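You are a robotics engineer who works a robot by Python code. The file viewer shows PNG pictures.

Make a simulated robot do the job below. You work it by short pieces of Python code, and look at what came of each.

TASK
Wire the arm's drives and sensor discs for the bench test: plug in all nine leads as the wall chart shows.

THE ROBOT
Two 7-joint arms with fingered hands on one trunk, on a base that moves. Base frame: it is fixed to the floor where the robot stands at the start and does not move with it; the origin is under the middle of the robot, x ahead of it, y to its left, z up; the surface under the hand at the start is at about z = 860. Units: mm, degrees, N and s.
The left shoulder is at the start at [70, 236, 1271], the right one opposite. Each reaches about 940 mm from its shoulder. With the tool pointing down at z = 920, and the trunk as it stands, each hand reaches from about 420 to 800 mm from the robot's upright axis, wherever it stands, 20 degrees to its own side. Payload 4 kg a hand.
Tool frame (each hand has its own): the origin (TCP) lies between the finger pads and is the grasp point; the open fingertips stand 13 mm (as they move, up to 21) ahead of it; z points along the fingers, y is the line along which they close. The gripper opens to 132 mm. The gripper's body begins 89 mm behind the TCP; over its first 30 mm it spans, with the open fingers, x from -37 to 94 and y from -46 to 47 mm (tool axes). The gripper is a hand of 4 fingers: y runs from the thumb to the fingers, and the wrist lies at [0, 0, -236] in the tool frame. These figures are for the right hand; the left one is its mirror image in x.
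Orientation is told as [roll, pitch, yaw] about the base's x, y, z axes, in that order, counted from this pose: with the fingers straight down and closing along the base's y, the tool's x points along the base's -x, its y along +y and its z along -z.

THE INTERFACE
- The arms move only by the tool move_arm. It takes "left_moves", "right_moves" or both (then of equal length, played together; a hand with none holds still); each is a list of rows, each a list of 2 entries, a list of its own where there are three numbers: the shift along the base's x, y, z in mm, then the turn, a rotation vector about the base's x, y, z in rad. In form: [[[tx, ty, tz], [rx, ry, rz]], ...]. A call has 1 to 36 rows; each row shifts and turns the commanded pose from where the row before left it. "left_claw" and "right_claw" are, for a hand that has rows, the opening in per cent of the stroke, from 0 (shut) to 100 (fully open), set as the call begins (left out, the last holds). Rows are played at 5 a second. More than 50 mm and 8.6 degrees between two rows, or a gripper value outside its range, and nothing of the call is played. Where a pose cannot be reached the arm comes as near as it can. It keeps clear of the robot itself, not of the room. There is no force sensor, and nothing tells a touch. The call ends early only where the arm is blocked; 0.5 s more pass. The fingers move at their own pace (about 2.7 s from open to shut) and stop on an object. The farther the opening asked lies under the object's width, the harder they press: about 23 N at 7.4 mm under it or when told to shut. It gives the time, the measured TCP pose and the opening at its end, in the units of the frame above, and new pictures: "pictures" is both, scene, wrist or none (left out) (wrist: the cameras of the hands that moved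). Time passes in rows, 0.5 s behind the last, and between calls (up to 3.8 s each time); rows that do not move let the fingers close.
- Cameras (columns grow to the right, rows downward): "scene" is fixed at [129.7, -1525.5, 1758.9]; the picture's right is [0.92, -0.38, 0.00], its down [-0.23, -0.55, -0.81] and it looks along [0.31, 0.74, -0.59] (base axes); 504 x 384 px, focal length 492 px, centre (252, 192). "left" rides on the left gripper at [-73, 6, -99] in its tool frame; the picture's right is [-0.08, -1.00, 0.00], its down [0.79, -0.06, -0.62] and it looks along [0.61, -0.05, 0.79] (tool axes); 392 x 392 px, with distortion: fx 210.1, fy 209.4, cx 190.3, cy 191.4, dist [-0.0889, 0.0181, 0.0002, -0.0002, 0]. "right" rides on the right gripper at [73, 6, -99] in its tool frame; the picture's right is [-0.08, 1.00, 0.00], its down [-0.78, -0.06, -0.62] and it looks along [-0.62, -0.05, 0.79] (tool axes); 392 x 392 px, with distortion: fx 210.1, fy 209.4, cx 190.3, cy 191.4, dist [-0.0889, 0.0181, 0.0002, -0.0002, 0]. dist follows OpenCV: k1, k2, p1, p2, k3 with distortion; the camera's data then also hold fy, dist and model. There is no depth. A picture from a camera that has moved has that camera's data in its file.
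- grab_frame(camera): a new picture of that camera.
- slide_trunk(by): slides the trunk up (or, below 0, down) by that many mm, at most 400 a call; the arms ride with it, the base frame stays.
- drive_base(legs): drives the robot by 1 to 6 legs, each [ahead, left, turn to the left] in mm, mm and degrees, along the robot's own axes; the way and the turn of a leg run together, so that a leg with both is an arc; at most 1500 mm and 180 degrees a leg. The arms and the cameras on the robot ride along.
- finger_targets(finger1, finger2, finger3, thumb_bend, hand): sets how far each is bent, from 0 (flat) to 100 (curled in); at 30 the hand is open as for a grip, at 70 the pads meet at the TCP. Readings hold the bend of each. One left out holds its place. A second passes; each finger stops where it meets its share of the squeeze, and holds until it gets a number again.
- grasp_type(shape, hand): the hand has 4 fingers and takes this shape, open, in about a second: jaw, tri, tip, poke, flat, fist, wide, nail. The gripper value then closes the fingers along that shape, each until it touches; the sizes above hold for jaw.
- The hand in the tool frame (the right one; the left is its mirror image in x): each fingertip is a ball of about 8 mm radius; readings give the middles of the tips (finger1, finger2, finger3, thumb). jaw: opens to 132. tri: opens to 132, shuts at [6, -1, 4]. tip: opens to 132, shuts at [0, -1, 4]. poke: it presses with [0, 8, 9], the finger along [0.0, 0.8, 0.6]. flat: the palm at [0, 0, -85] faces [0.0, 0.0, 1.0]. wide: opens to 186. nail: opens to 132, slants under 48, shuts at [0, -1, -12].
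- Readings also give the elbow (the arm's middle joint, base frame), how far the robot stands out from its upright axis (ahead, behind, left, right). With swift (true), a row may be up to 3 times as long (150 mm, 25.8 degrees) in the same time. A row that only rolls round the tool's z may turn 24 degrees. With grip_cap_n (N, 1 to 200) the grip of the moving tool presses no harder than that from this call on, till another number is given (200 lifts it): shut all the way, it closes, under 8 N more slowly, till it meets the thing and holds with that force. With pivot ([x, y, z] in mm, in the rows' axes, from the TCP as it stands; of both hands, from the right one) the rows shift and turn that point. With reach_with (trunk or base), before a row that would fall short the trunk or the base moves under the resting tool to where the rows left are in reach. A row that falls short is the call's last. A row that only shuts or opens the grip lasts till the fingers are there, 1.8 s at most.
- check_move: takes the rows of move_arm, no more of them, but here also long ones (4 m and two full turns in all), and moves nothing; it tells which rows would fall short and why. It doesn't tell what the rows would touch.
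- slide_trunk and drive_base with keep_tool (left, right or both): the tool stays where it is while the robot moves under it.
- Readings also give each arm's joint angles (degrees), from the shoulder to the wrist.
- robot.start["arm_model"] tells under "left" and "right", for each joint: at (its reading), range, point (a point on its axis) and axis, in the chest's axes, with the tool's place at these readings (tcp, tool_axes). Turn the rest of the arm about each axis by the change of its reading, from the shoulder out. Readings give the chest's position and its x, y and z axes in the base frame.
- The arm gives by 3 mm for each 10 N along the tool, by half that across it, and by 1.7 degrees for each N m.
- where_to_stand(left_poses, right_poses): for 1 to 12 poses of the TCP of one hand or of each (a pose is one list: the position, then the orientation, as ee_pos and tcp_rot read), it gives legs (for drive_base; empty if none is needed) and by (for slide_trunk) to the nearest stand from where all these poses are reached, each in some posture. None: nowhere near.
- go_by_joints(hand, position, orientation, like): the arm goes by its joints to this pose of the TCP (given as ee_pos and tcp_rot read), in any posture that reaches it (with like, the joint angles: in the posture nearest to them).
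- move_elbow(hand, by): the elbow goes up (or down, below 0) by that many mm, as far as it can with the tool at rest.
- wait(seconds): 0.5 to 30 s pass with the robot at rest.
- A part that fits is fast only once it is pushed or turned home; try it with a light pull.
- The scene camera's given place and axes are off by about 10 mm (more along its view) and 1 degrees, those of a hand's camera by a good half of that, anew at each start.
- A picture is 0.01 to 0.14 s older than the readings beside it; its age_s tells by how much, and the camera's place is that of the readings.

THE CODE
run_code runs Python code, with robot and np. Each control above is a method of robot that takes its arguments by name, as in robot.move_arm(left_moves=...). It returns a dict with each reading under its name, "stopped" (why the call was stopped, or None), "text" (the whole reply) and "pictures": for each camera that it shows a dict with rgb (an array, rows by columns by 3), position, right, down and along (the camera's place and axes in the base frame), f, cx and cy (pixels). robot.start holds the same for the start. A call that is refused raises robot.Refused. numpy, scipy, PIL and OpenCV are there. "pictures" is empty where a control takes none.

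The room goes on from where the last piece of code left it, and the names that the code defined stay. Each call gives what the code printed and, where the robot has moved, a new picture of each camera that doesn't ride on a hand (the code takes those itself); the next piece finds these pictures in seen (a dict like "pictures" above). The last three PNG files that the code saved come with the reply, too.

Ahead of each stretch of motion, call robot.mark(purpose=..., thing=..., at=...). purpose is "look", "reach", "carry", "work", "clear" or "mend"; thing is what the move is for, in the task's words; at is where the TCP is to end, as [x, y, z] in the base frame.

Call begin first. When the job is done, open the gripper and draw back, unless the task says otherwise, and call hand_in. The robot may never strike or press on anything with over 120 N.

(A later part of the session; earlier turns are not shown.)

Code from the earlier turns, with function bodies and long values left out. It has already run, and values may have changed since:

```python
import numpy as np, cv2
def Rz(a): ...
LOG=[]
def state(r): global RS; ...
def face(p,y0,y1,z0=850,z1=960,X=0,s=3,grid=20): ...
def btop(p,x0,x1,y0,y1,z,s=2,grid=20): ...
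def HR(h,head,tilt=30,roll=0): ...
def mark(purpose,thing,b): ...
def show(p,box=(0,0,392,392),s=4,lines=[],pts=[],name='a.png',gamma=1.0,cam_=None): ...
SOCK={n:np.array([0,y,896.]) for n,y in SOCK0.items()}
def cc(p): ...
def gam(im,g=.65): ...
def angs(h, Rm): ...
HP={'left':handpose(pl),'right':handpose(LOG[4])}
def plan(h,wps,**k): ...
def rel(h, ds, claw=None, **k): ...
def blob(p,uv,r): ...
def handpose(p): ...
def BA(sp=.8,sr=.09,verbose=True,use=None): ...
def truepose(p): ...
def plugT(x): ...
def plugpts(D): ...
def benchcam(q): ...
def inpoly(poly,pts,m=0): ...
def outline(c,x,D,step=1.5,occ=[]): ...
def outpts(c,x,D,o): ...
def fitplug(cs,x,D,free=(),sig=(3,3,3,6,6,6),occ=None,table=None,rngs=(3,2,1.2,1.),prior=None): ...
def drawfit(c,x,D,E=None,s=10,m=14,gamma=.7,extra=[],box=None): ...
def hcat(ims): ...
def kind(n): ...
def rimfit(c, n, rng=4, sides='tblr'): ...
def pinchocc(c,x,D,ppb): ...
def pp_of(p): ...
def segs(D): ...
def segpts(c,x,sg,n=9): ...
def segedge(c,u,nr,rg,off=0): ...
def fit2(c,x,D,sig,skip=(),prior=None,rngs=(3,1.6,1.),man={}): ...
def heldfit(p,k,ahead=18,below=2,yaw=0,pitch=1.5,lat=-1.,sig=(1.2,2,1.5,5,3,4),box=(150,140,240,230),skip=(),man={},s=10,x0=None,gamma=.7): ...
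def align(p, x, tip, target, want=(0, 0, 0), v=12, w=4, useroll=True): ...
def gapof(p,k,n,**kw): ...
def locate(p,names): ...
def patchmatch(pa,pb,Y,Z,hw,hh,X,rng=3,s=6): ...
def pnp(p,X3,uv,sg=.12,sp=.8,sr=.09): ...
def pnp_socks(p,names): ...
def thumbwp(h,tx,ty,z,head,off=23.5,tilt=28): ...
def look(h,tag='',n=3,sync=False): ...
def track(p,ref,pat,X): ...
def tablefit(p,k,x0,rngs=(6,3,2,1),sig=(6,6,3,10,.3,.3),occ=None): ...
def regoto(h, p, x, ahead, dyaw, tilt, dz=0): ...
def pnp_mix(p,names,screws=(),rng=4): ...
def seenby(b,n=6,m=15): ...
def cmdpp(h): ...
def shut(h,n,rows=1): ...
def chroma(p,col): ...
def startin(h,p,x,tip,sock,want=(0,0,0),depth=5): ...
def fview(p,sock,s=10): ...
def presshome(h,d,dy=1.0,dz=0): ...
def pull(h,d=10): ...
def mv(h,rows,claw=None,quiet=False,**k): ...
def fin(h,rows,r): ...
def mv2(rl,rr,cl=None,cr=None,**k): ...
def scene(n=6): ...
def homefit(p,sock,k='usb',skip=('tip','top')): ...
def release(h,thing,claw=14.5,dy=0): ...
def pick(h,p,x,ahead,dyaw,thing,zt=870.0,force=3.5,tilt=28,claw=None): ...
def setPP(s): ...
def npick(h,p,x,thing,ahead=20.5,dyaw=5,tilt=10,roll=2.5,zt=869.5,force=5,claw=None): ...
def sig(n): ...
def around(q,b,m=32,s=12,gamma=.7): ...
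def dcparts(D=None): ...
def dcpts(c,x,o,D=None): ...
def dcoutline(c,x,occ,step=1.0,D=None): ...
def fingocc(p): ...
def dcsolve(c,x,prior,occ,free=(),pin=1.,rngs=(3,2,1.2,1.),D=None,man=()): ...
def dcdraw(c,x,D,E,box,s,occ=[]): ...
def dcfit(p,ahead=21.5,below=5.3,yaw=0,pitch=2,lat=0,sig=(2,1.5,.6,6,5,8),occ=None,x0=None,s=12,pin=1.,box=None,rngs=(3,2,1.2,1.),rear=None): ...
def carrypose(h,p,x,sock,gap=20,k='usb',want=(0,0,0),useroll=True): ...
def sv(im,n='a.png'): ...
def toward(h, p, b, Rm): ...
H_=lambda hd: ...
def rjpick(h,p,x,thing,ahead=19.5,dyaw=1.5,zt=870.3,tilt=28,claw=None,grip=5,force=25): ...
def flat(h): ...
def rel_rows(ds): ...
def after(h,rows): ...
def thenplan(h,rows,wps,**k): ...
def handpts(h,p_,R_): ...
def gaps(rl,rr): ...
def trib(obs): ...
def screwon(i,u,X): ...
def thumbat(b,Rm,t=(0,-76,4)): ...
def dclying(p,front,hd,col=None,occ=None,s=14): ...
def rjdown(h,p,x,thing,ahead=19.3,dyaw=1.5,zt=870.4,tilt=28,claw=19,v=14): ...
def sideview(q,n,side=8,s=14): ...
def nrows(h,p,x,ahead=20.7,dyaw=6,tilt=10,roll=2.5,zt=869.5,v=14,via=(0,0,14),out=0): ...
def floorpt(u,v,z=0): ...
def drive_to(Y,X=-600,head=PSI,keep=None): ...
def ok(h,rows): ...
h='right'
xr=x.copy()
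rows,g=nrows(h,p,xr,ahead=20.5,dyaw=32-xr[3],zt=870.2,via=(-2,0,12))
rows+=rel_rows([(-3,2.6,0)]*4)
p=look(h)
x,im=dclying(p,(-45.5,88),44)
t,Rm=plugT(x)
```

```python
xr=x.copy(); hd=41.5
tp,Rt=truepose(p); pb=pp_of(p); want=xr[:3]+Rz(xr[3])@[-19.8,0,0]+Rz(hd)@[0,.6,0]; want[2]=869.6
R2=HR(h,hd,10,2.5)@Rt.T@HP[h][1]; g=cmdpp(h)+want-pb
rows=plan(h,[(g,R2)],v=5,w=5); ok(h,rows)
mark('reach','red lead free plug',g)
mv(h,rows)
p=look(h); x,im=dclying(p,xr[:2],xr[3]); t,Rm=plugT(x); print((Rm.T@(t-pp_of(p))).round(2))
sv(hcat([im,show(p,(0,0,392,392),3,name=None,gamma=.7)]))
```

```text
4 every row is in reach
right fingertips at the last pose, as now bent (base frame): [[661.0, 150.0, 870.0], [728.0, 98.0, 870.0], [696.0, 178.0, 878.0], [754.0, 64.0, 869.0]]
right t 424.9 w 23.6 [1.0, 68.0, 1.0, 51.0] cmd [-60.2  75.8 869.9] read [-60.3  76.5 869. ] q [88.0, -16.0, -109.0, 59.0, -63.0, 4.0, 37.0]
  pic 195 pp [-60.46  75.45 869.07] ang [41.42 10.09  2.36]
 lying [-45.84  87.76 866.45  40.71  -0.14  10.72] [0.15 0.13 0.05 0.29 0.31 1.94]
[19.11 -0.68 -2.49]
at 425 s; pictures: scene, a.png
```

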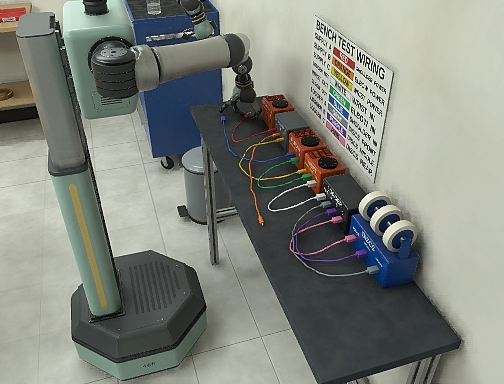

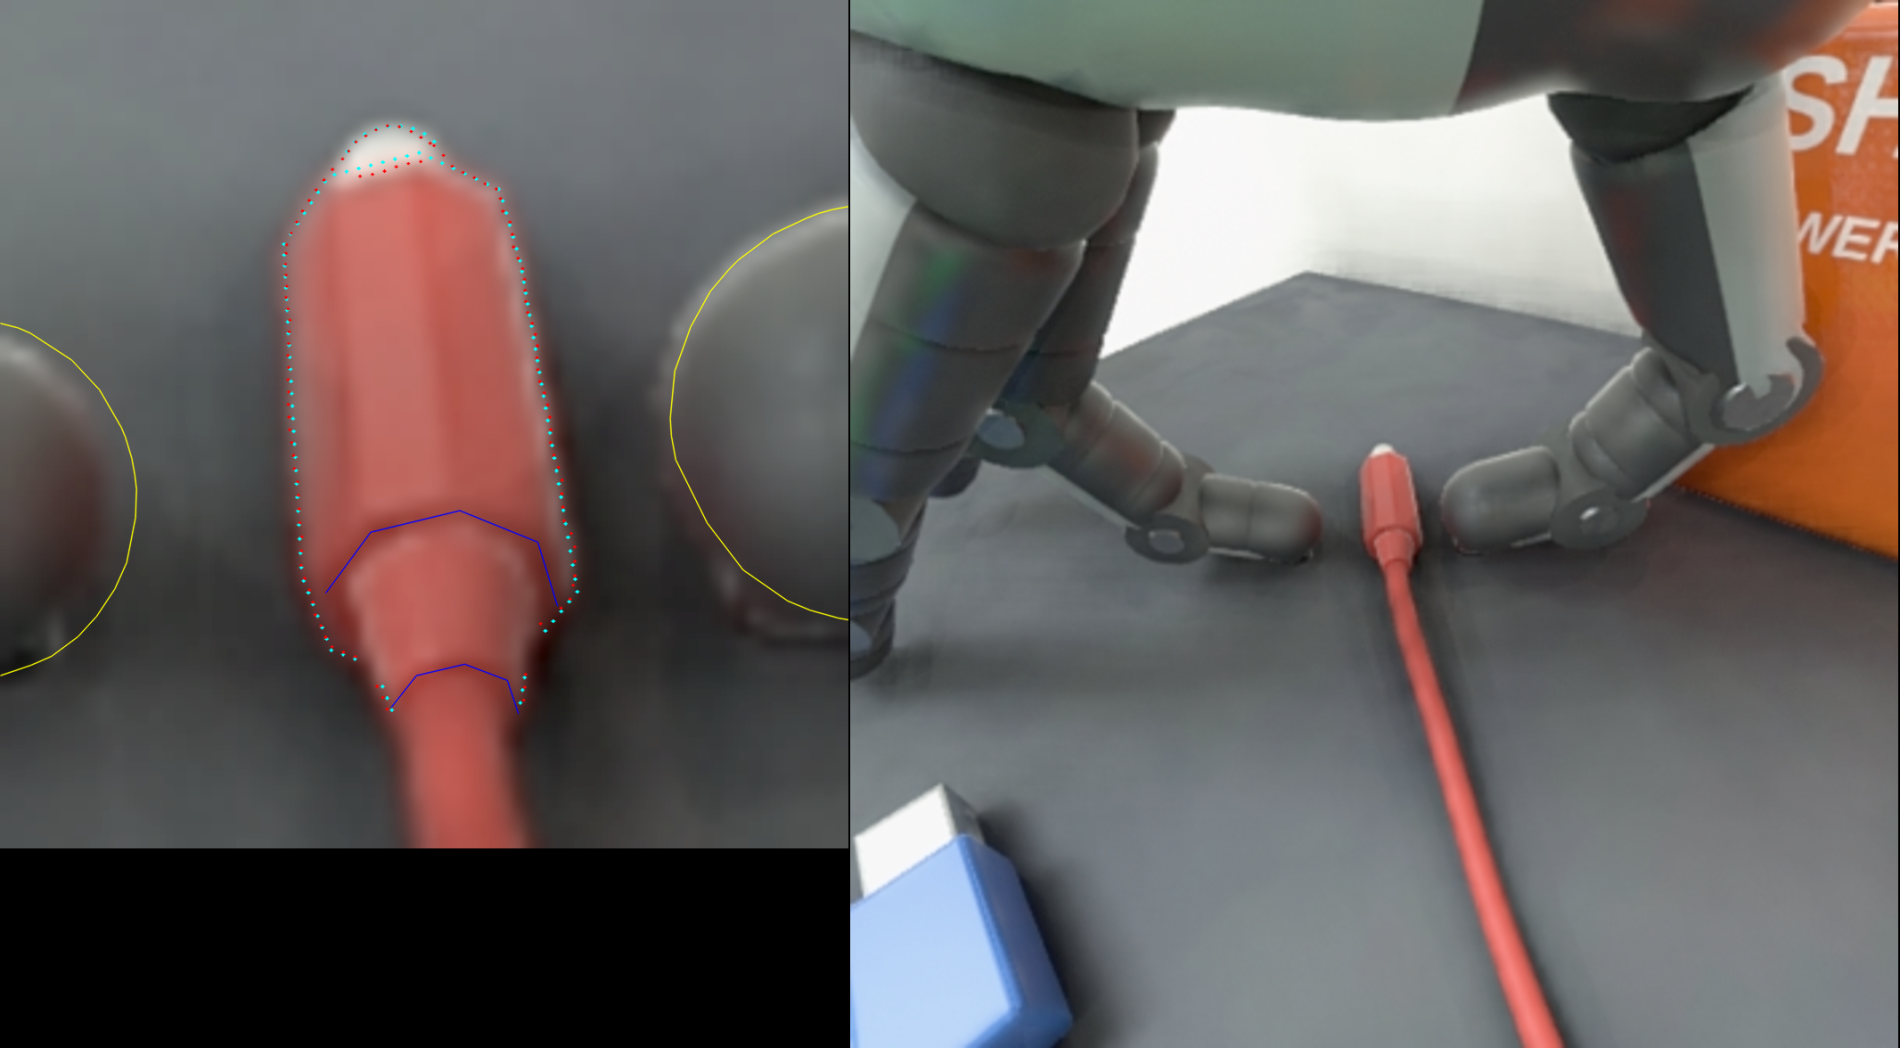

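```python
rel(h,[(-.45,-.4,0.2),(0,0,0),(0,0,0),(0,0,0)],0,grip_cap_n=5)
print(RS['right_bend'],RS['right_grip_width'])
assert 4<RS['right_grip_width']<10
mark('carry','red lead plug to SHOULDER POWER',SOCK['SH_P']+[-50,-3,4])
rel(h,[(0,0,4),(0,0,4.5)])
shut(h,20); flat(h)
p=look(h)
x,tip,im=dcfit(p,ahead=20.5,below=4.3,yaw=-3,pitch=2.5,lat=.5)
sv(hcat([im,show(p,(0,0,392,392),3,name=None,gamma=.7)]))
```

```text
right t 427.0 w 6.7 [8.0, 74.0, 14.0, 89.0] cmd [-60.7  75.4 870.1] read [-61.5  76.2 871.6] q [88.0, -16.0, -109.0, 60.0, -63.0, 4.0, 37.0]
[8.0, 74.0, 14.0, 89.0] 6.7
right t 427.9 w 6.7 [17.0, 74.0, 22.0, 89.0] cmd [-60.7  75.4 878.6] read [-61.1  75.3 879. ] q [89.0, -16.0, -108.0, 60.0, -64.0, 4.0, 37.0]
right t 428.6 w 5.2 [20.0, 74.0, 23.0, 90.0] cmd [-60.7  75.4 878.6] read [-61.4  75.7 879.3] q [89.0, -16.0, -108.0, 60.0, -64.0, 4.0, 37.0]
[0.0, 74.0, 2.0, 90.0]
  pic 196 pp [-60.65  75.29 877.9 ] ang [41.35 10.15  2.39]
 plug [-44.47  89.36 874.74  40.31   2.7 ] sd [0.47 0.39 0.4  0.33 0.76] | ahead,lat,up [21.26  0.26 -4.17] yaw -1.0 tip [-37.85  94.98 875.15]
at 430 s; pictures: scene, a.png
```

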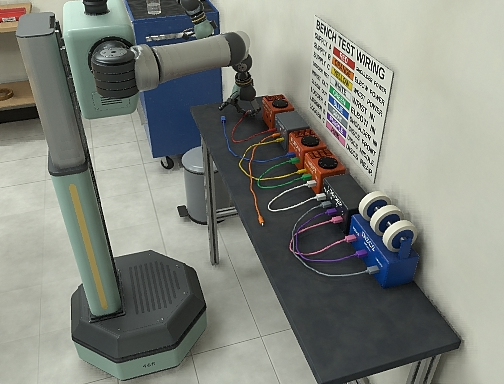

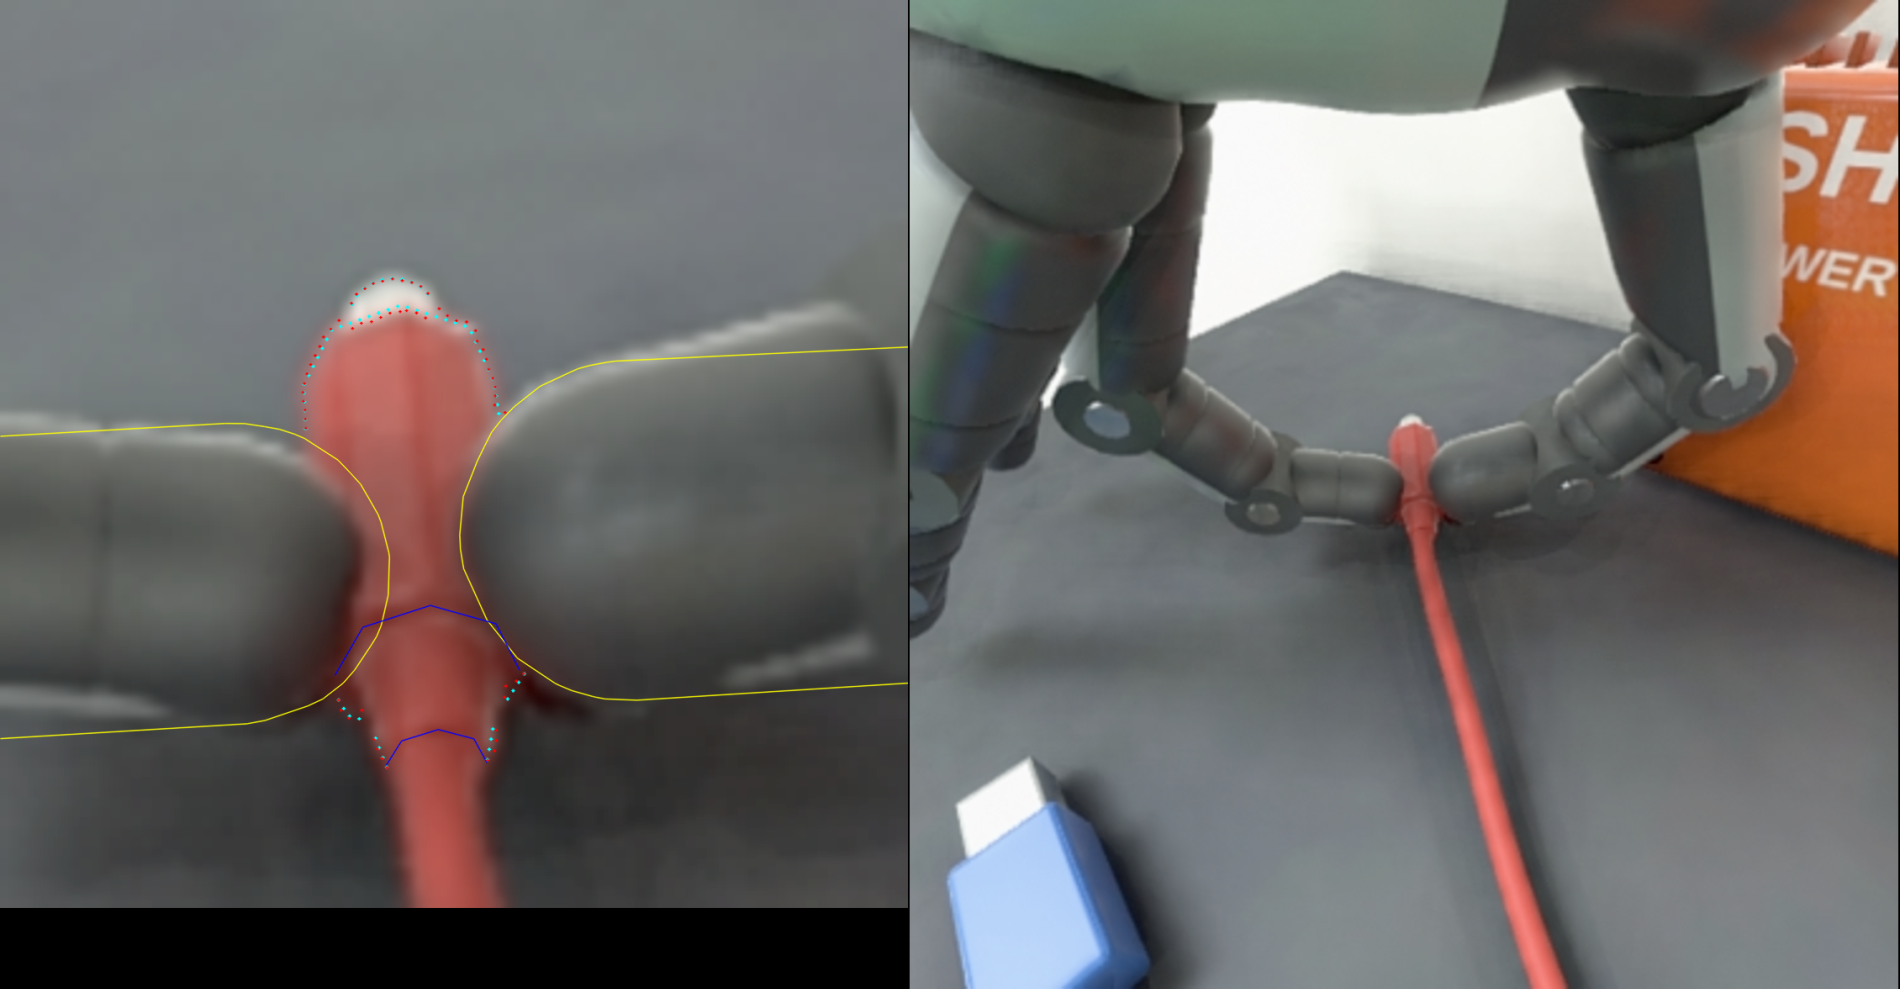

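```python
b,R2=carrypose(h,p,x,'SH_P',20,'dc',want=(1,2.5,0)); print(b.round(1),angs(h,R2).round(1))
b,R2=toward(h,p,b,R2)
wps=[(np.array([-66,50,897.]),HR(h,20,10,2.5)),(b,R2)]
rows=plan(h,wps,v=20); ok(h,rows)
mark('carry','red lead plug to SHOULDER POWER',b)
mv(h,rows)
p=look(h)
pnp_mix(p,['SH_P','SH_OUT'])
x,tip,im=dcfit(p,ahead=21.2,below=4.3,yaw=-1,pitch=2.5,lat=.3,sig=(2,1.5,.25,6,3,8))
sv(hcat([im,show(p,(0,0,392,392),3,name=None,gamma=.7)])); sv(face(cc(p),-40,60,855,955,X=-4.2,s=10,grid=5),'b.png')
```

```text
[-54.3  22.7 903.1] [2.  9.9 2.4]
7 every row is in reach
right fingertips at the last pose, as now bent (base frame): [[724.0, 133.0, 905.0], [743.0, 38.0, 903.0], [770.0, 130.0, 912.0], [742.0, 16.0, 904.0]]
right t 431.4 w 104.1 [0.0, 74.0, 1.0, 90.0] cmd [-54.3  22.8 903.8] read [-54.6  23.5 904.9] q [88.0, -10.0, -101.0, 67.0, -75.0, -6.0, 76.0]
  pic 197 pp [-54.67  23.6  903.59] ang [2.2  9.65 2.16]
  pnp {'SH_P': [-0.18, 0.04], 'SH_OUT': [0.18, 0.02]} sd [0.71 0.2  0.42] pp [-52.57  23.52 904.35]
 plug [-31.28  24.25 901.31   1.58   3.27] sd [0.35 0.1  0.25 0.32 0.6 ] | ahead,lat,up [21.09  0.15 -4.26] yaw -0.6 tip [-22.59  24.49 901.8 ]
at 431 s; pictures: scene, a.png, b.png
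```

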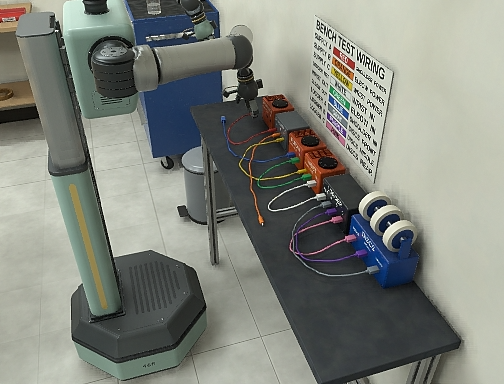

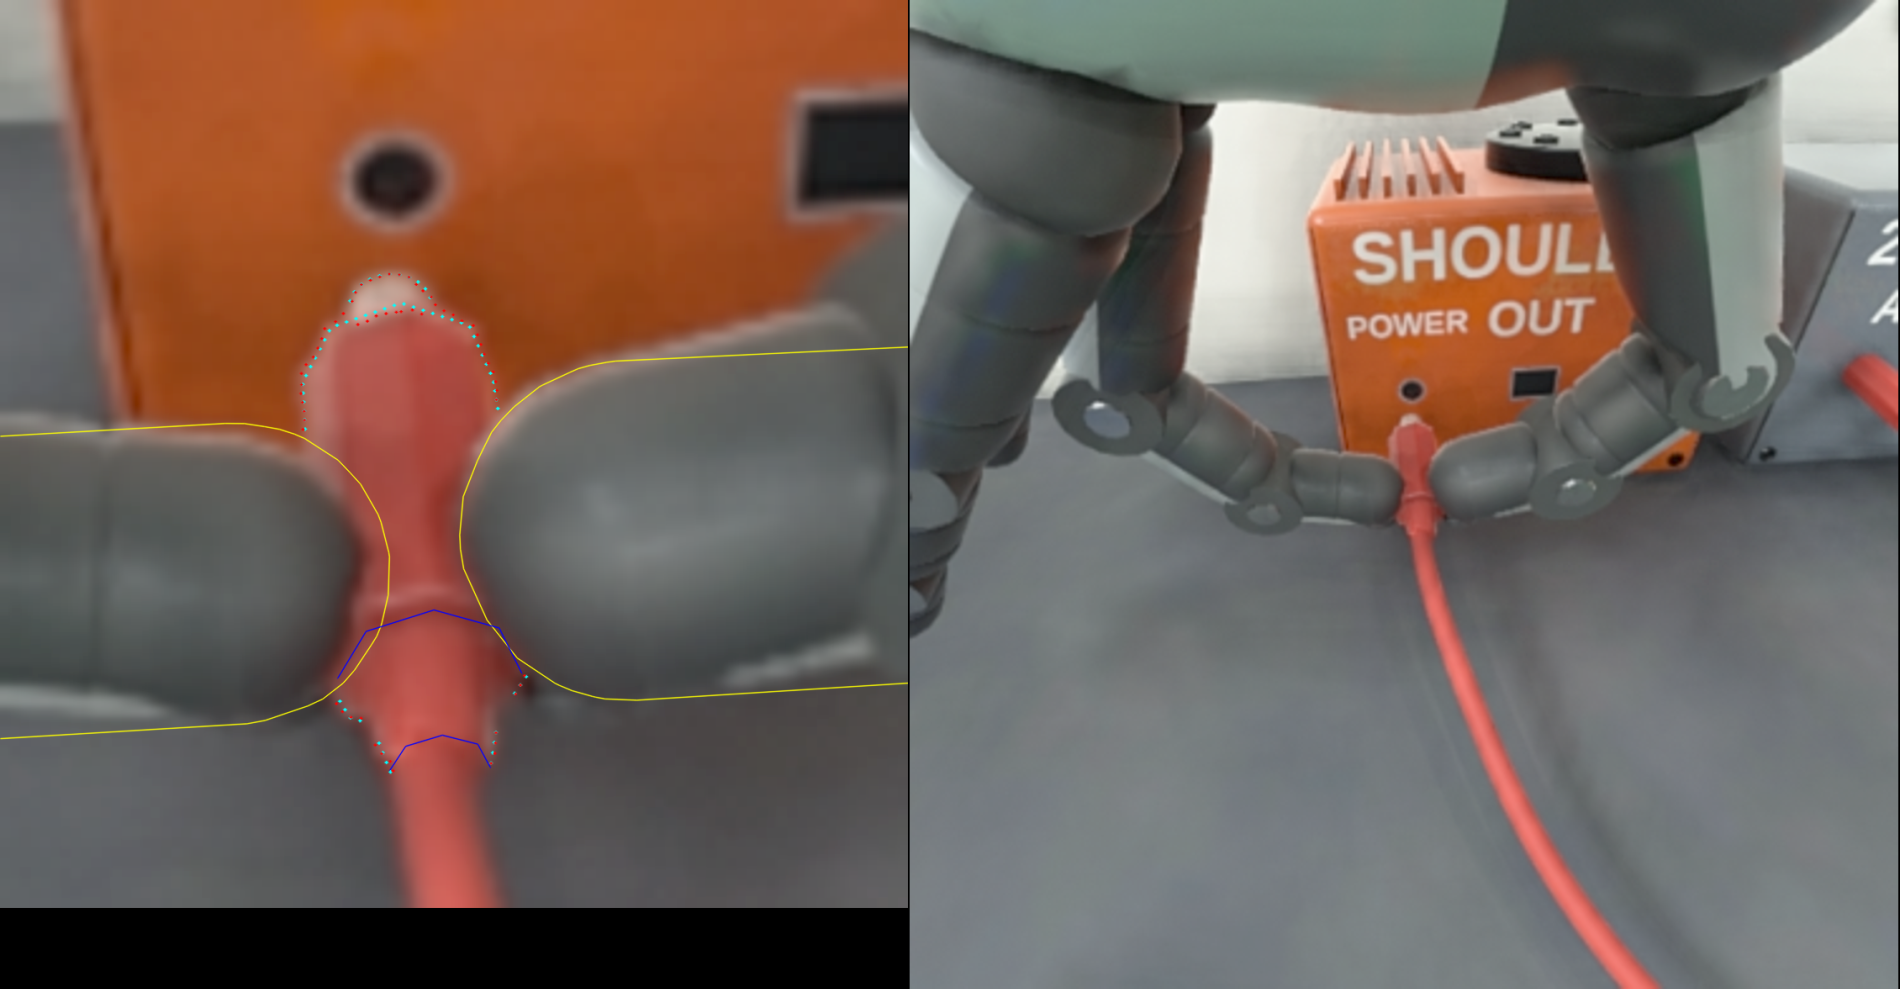

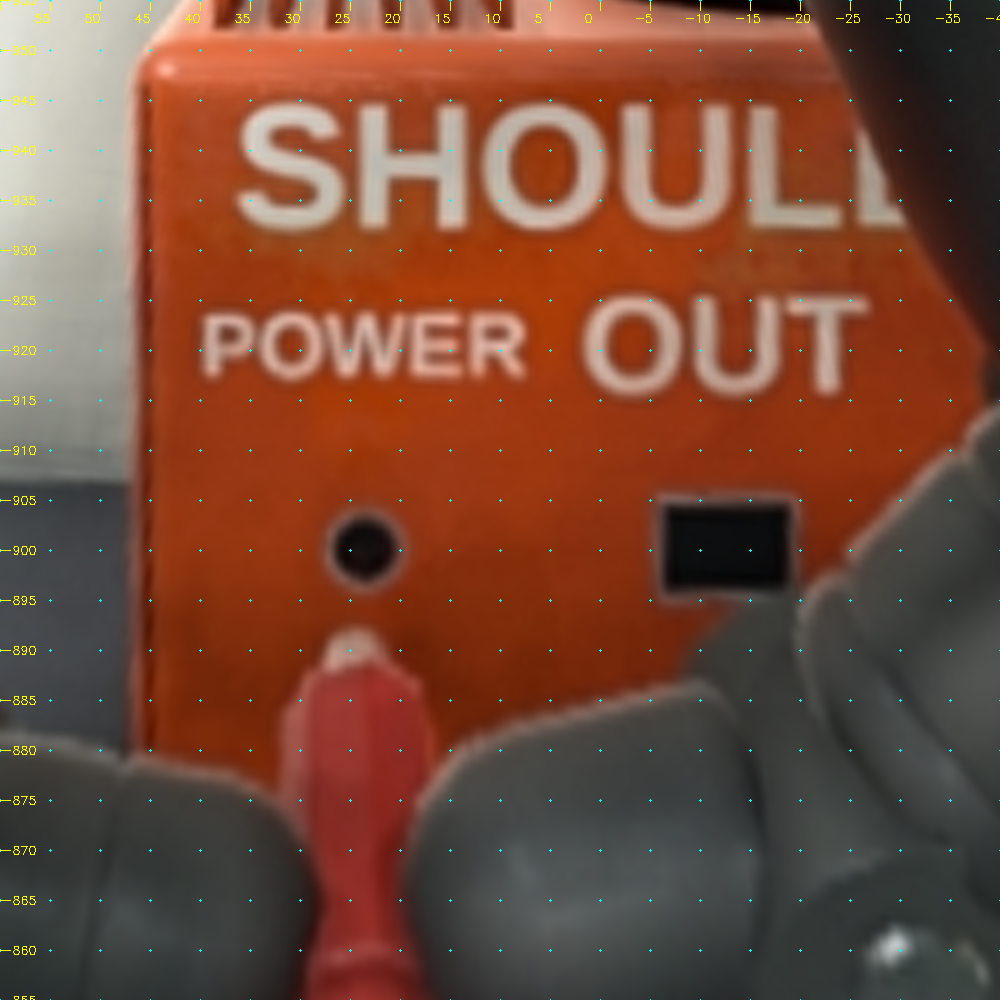

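```python
prefS=p
patS=[(32,920.5,8,6),(16,920.5,9,6),(-5,920.5,8,7),(-19,920.5,8,7),(25,938,11,8),(0,938,11,8),(-12.5,901.5,8,5)]
mark('work','red lead plug into SHOULDER POWER',SOCK['SH_P']+[-21,0,3])
startin(h,p,x,tip,'SH_P',want=(1,2.5,0),depth=4)
p=look(h); track(p,prefS,patS,-4.15)
x2,tip2,im=dcfit(p,ahead=21,below=4.4,yaw=-1,pitch=3,lat=.2,sig=(2,1.5,.25,6,3,8),pin=0)
sv(hcat([im,fview(p,'SH_P',12)]))
```

```text
tip shift [14.39 -0.99 -1.6 ] turn [-0.02  0.77 -0.58]
right t 433.4 w 104.0 [0.0, 74.0, 1.0, 90.0] cmd [-31.9  22.1 902.6] read [-34.4  22.6 902.5] q [88.0, -12.0, -102.0, 60.0, -74.0, -4.0, 71.0]
  pic 198 pp [-34.39  22.72 901.68] ang [1.67 9.09 2.18]
  tracked 6 rms 0.05 pp [-32.33  22.91 902.5 ]
 plug [-11.03  23.48 900.69   0.98   6.96] sd [0.36 0.11 0.31 0.32 0.9 ] | ahead,lat,up [20.93  0.21 -4.38] yaw -0.7 tip [ -2.4   23.63 901.75]
at 433 s; pictures: scene, a.png
```

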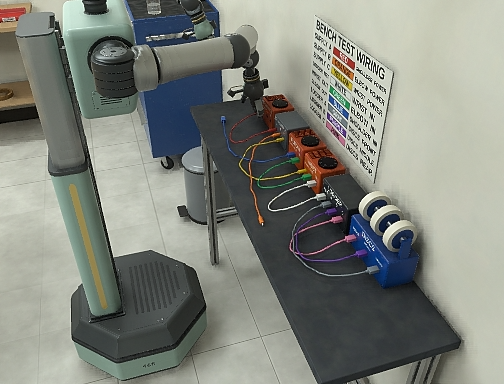

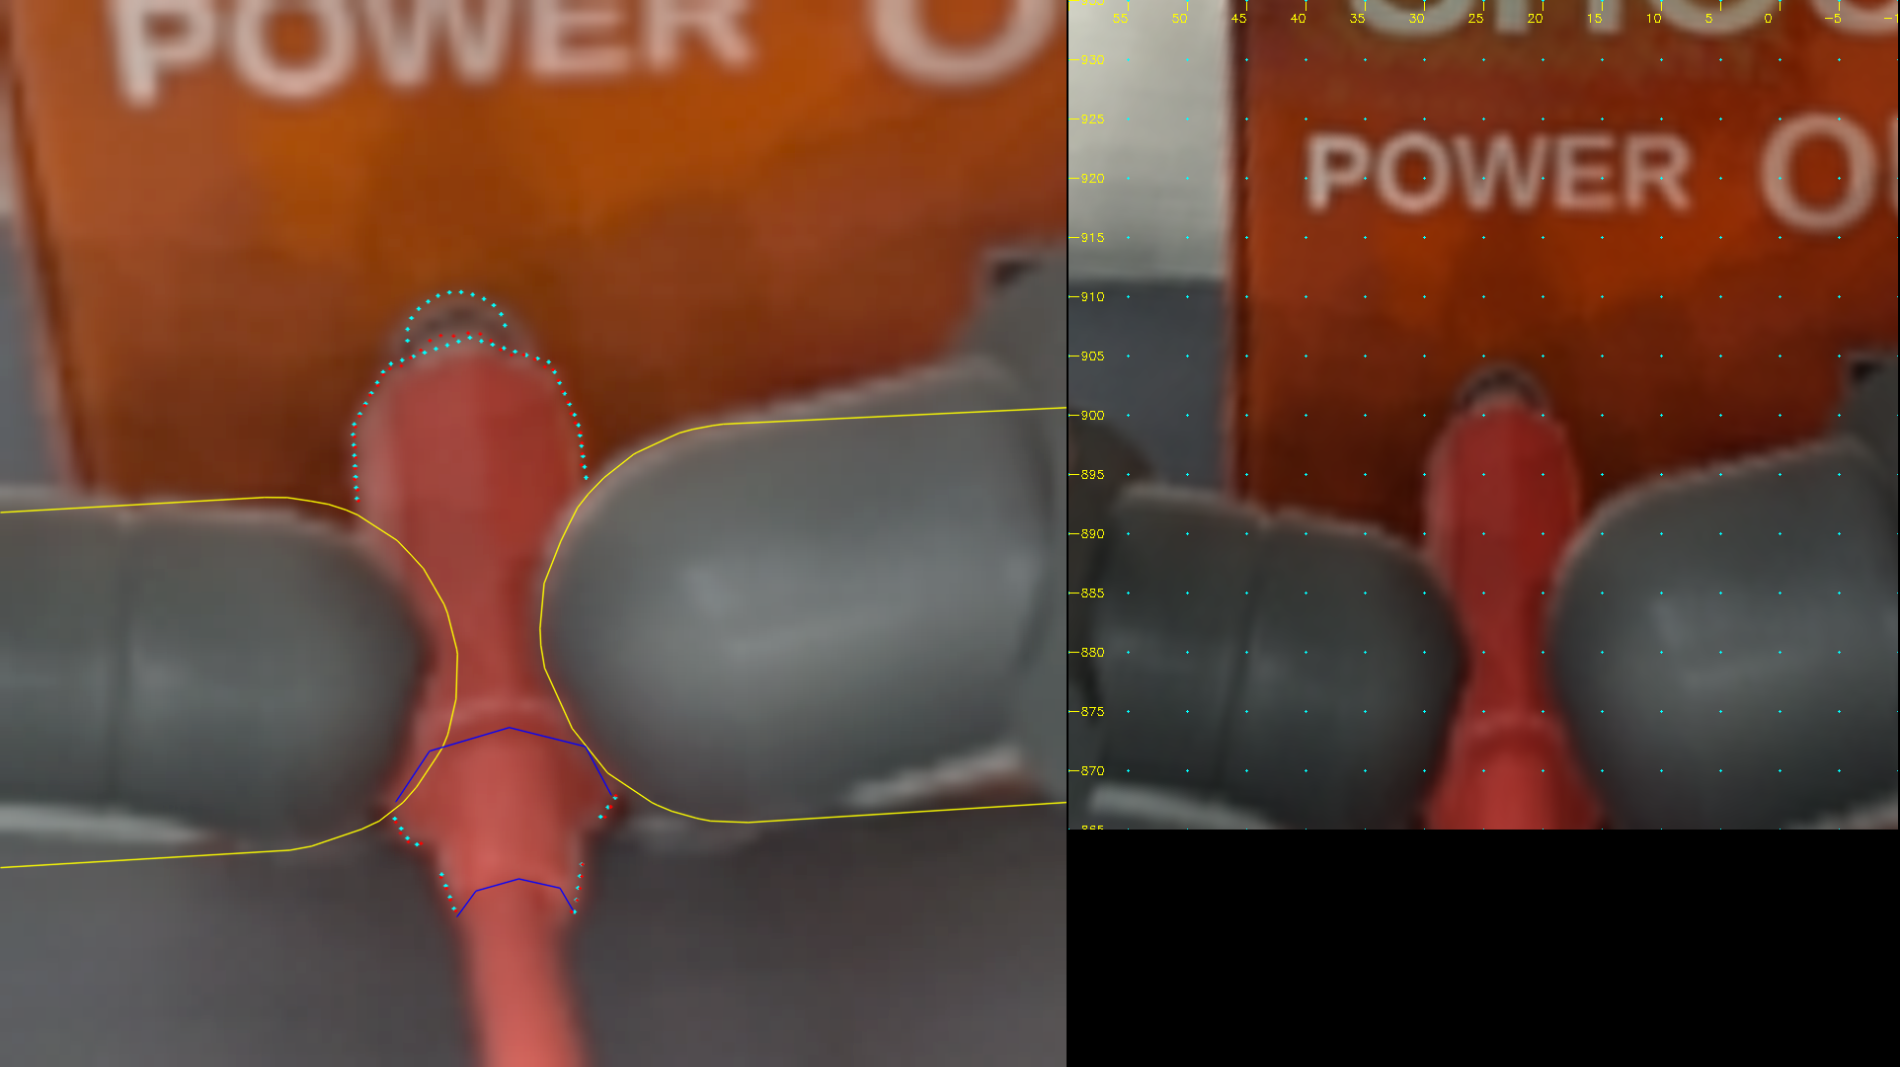

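```python
rel(h,[(2.15,-.1,.6)]*3+[(1.5,0,.5),(1.5,0,-1),(1.2,0,.5),(1,0,0),(0,0,0)])
p=look(h); track(p,prefS,patS[:-1],-4.15)
x2,tip2,im=dcfit(p,x0=[-4.6,23.5,900.2,1,3,0],sig=(2,1.5,.25,6,3,8),pin=0)
sv(hcat([im,fview(p,'SH_P',12)]))
```

```text
right t 435.1 w 104.0 [0.0, 74.0, 1.0, 90.0] cmd [-20.2  21.8 904.4] read [-26.   22.4 902.7] q [88.0, -12.0, -102.0, 58.0, -74.0, -3.0, 69.0]
  pic 199 pp [-26.85  22.72 903.05] ang [1.65 8.85 2.24]
  tracked 5 rms 0.05 pp [-25.48  23.   904.21]
 plug [ -4.2   23.53 900.66   0.78   4.18] sd [0.36 0.12 0.34 0.35 0.96] | ahead,lat,up [20.97  0.23 -5.09] yaw -0.9 tip [  4.48  23.65 901.3 ]
at 435 s; pictures: scene, a.png
```

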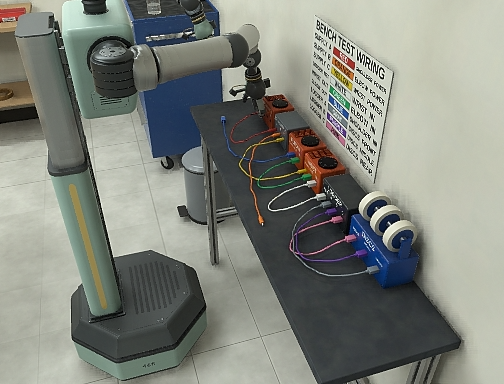

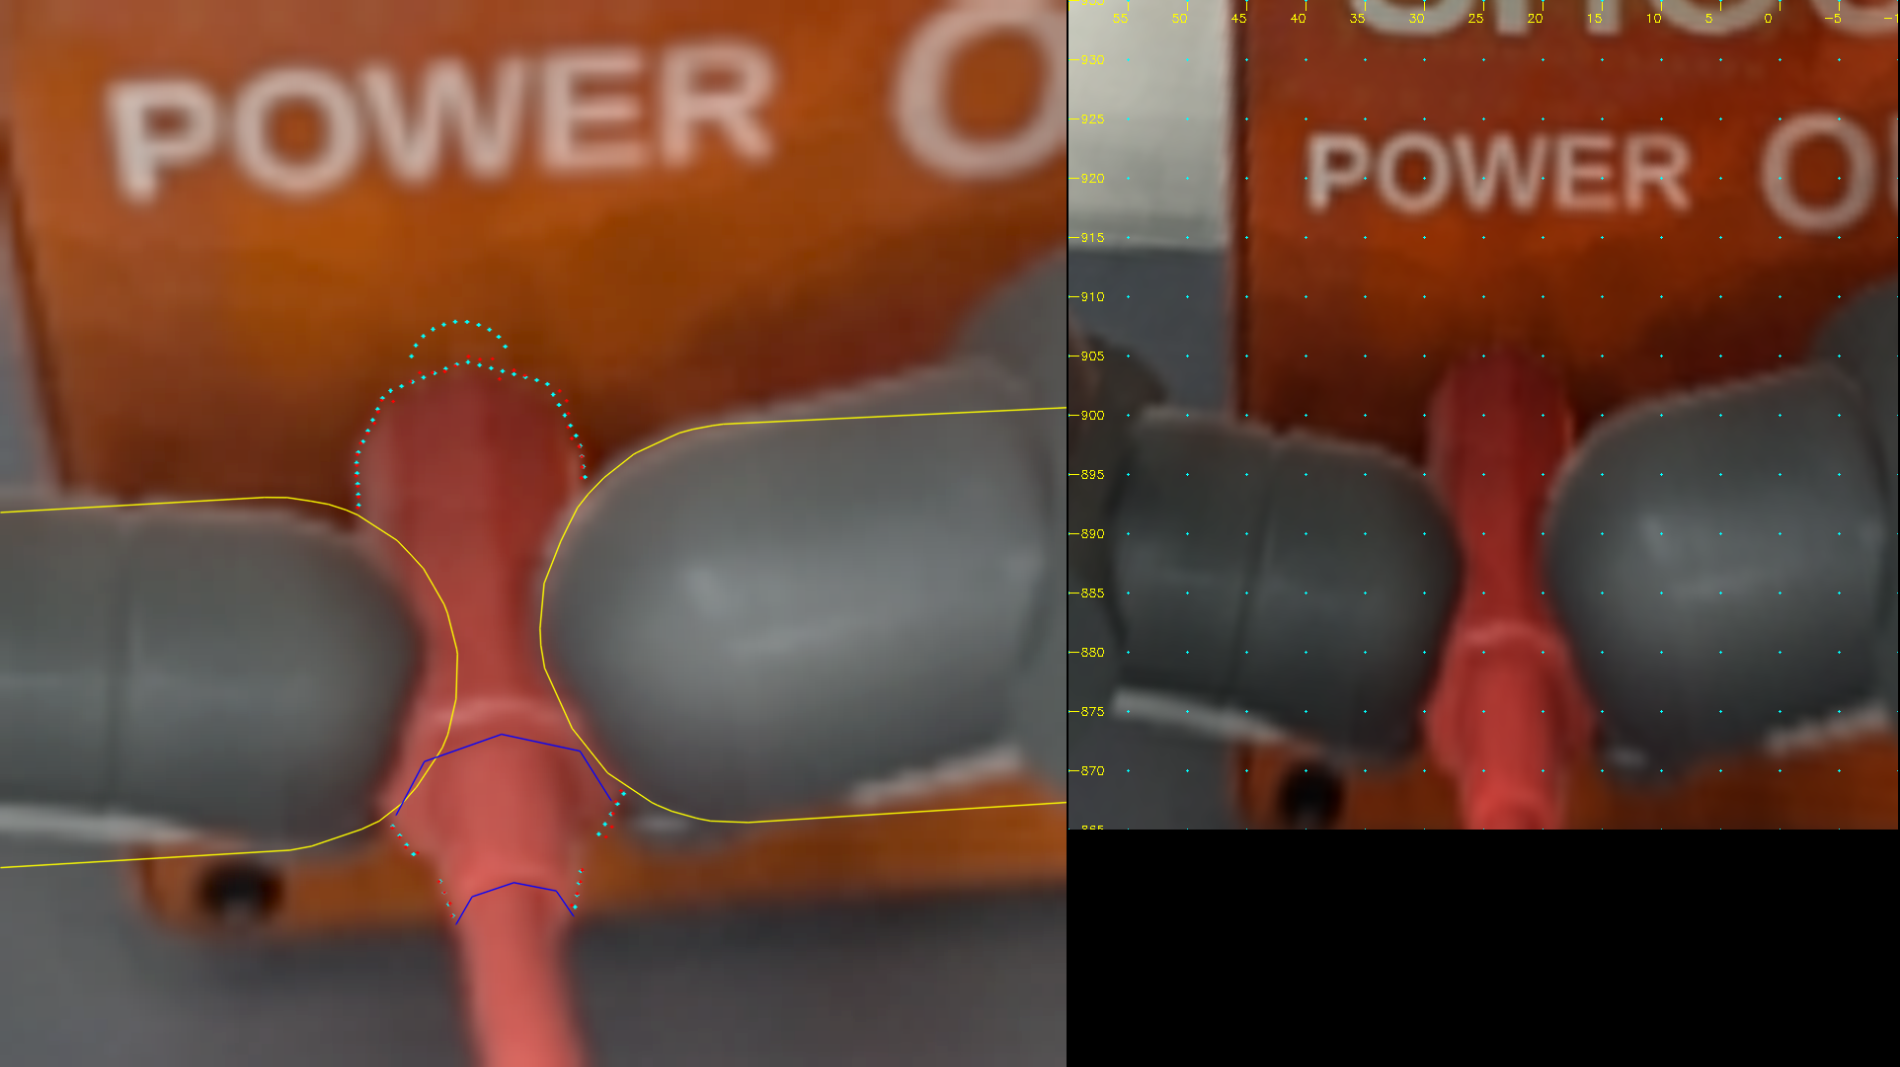

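```python
mark('work','light pull on the red plug in SHOULDER POWER',cmdpp(h)+[-10.5,0,0])
pull(h,10.6)
p=look(h); track(p,prefS,patS[:-1],-4.15)
x2,tip2,im=dcfit(p,x0=[-4.6,23.5,900.2,1,3,0],sig=(2,1.5,.25,6,3,8),pin=0)
sv(hcat([im,fview(p,'SH_P',12)]))
sv(gam(btop(cc(LOG[193]),-190,-80,20,130,872.9,s=8,grid=10),.75),'b.png')
q=scene(8); sv(gam(btop(q,-280,40,-700,240,866,s=2),.75),'c.png')
```

```text
right t 436.0 w 104.0 [0.0, 74.0, 1.0, 90.0] cmd [-30.8  22.8 904.4] read [-27.6  23.  904.1] q [88.0, -12.0, -102.0, 60.0, -74.0, -4.0, 71.0]
  pic 200 pp [-27.73  22.84 903.06] ang [1.52 9.19 2.19]
  tracked 5 rms 0.05 pp [-26.6   22.57 904.58]
 plug [ -4.14  23.49 900.51   1.64   3.71] sd [0.36 0.12 0.32 0.36 0.85] | ahead,lat,up [22.17  0.28 -5.51] yaw 0.1 tip [  4.54  23.74 901.08]
at 436 s; pictures: scene, a.png, b.png, c.png
```

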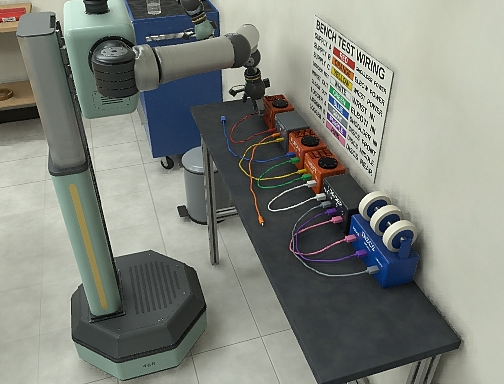

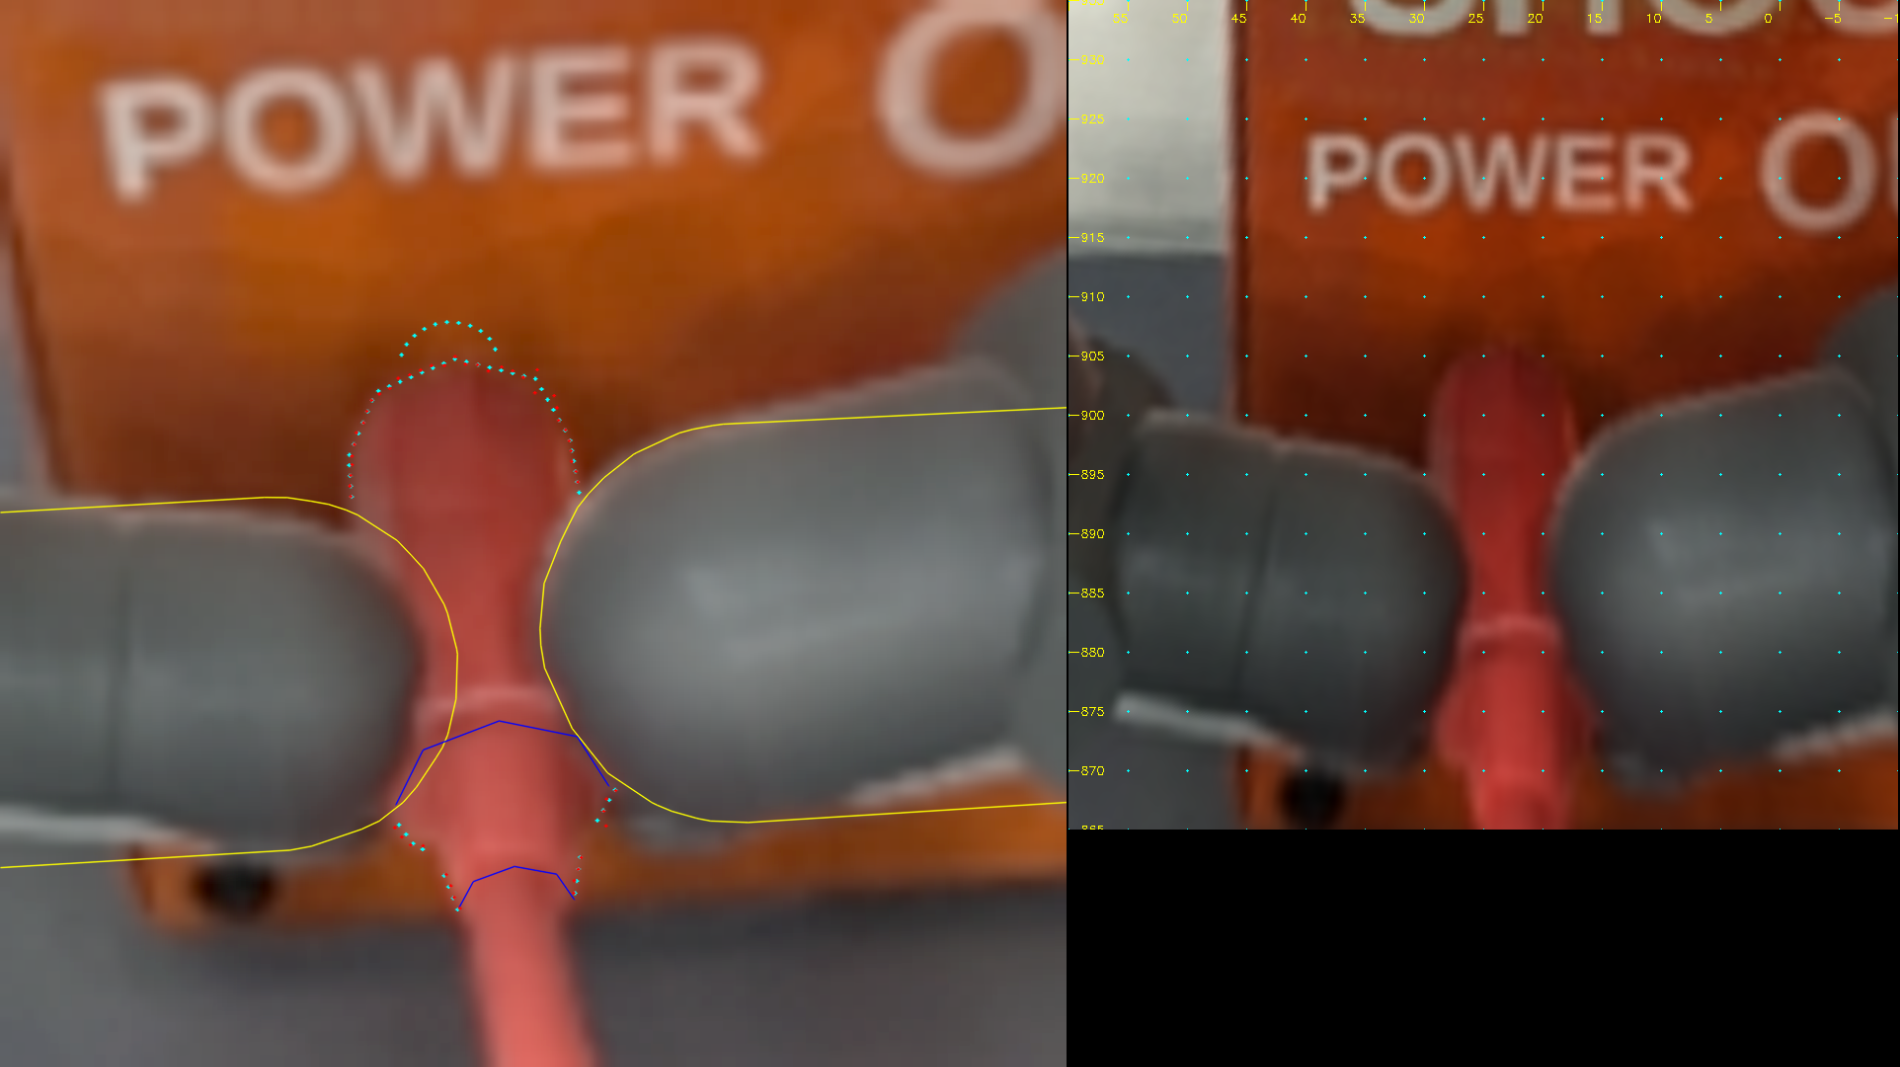

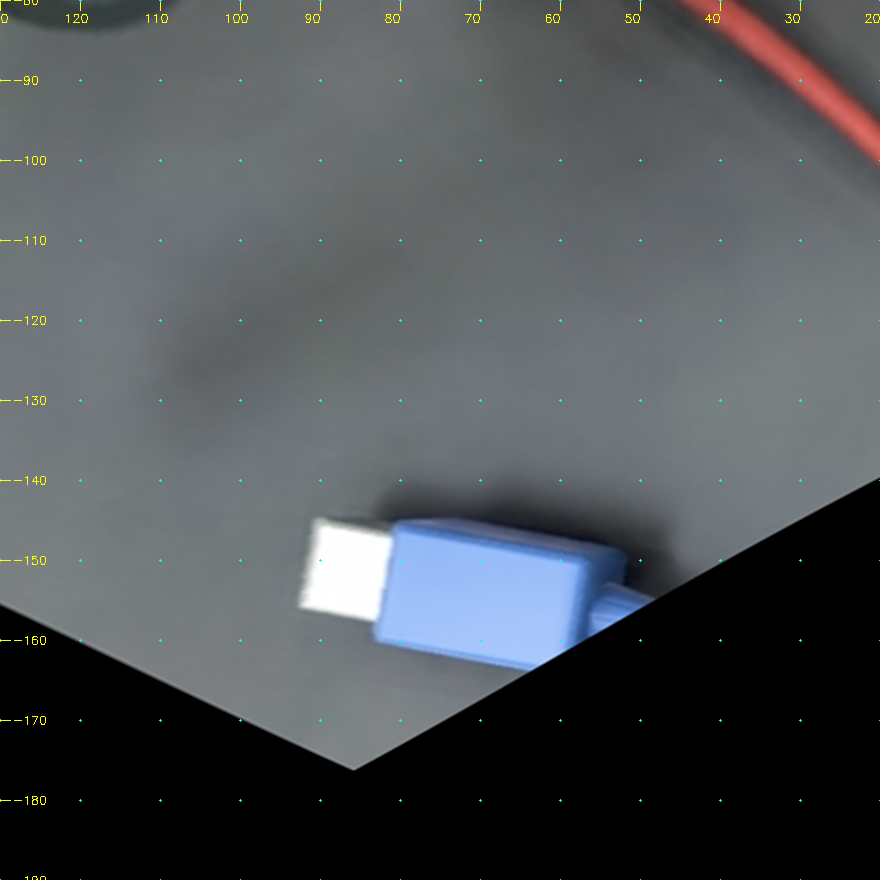

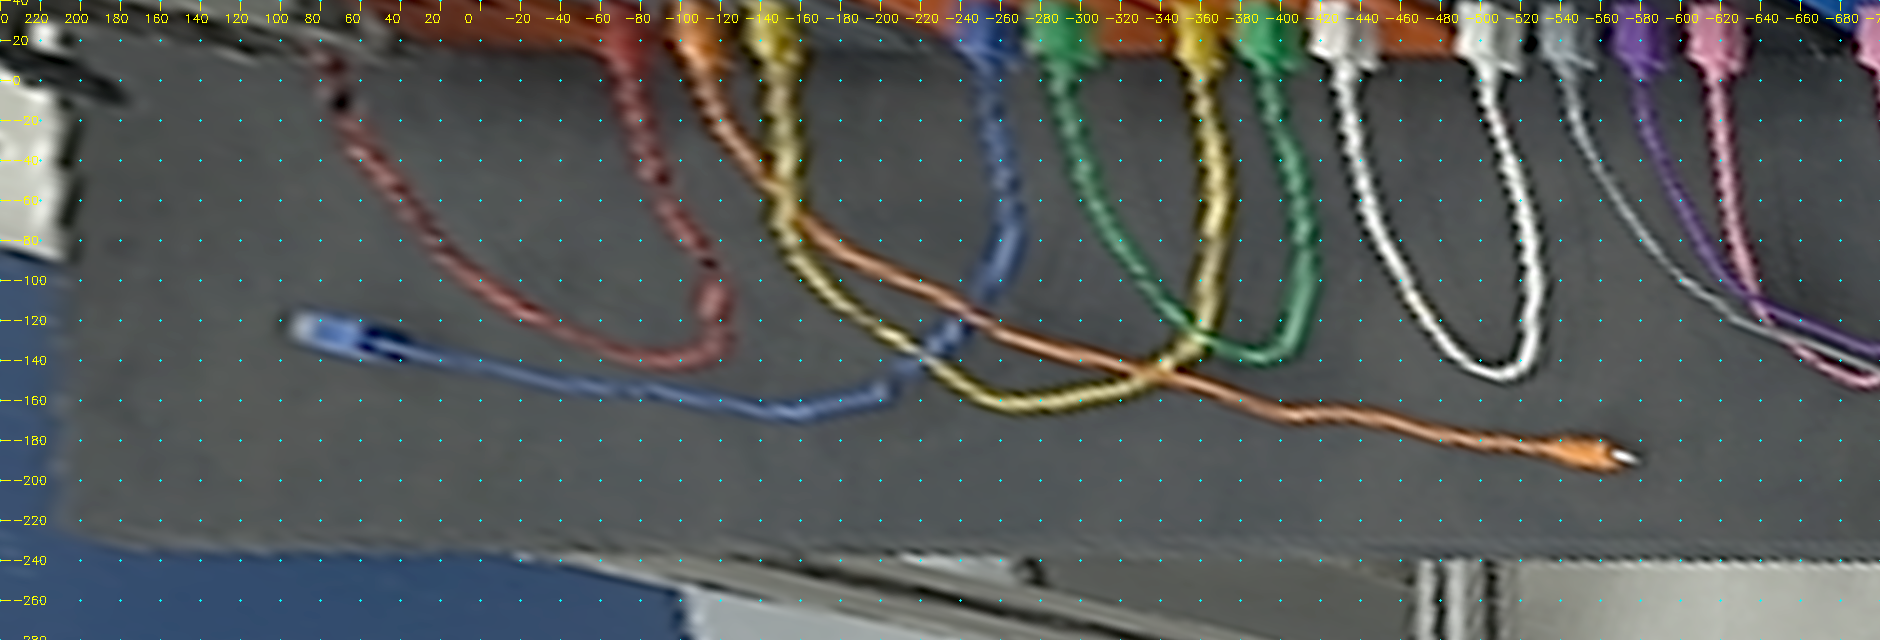

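```python
h='right'; setPP('nail')
rows=rel_rows([(2,0,0),(0,0,0),(0,0,2),(-2,0,9)])
rows=thenplan(h,rows,[(np.array([-75,25,950.]),HR(h,10,14,1))],v=30)
ok(h,rows)
setPP('tip'); g=np.array([-158,48,900.])
r2=thenplan(h,rows,[(np.array([-135,32,930.]),HR(h,50,22,0)),(g,HR(h,82,28,0))],v=30,w=7.2)
ok(h,r2); gaps([],r2); r2=r2[len(rows):]; print(len(r2))
setPP('nail')
mark('clear','red lead plug in SHOULDER POWER',[-75,25,950])
mv(h,rows,19)
mark('reach','blue lead free plug',g)
state(robot.grasp_type(shape='tip',hand=h)); setPP('tip')
mv(h,r2,19)
p=look(h)
x,tip,im=heldfit(p,'rj',x0=np.array([-152.5,82,866.65,80.5,0,0]),sig=(3,3,.1,4,.5,.5),box=around(p,[-154,70,867],45)[1])
sv(hcat([im,show(p,(0,0,392,392),3,name=None,gamma=.7)]))
```

```text
8 every row is in reach
right fingertips at the last pose, as now bent (base frame): [[690.0, 133.0, 947.0], [721.0, 42.0, 949.0], [734.0, 137.0, 958.0], [723.0, 20.0, 951.0]]
20 every row is in reach
right fingertips at the last pose, as now bent (base frame): [[534.0, 56.0, 904.0], [630.0, 56.0, 914.0], [542.0, 96.0, 926.0], [651.0, 51.0, 915.0]]
gaps [170, 171, 171, 170, 163, 155, 142, 134, 131, 126, 120, 120, 124, 133, 144, 154, 165, 177, 188, 188, 189]
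12
right t 438.1 w 24.4 [1.0, 68.0, 1.0, 50.0] cmd [-75.  25. 950.] read [-73.7  25.9 948.8] q [97.0, -8.0, -104.0, 81.0, -73.0, -5.0, 79.0]
right t 441.9 w 24.9 [3.0, 64.0, 3.0, 62.0] cmd [-158.   48.  900.] read [-159.6   48.8  900.7] q [95.0, 8.0, -112.0, 104.0, -40.0, -7.0, 12.0]
  pic 201 pp [-159.96   48.32  899.82] ang [82.04 28.    0.09]
 plug [-153.75   83.2   866.65   80.47    0.58    0.07] sd [0.14 0.22 0.1  0.65 0.36 0.48] | from pp [ 35.4   -1.32 -33.18] tip [-151.73   95.23  866.77]
   {'sideL': 0.28, 'botL': 0.0, 'topL': -0.11, 'tipL': -0.2, 'frL': 0.39, 'sideR': 0.83, 'botR': -0.06, 'topR': -0.09, 'tipR': -0.02, 'frR': 0.48}
at 442 s; pictures: scene, a.png
```

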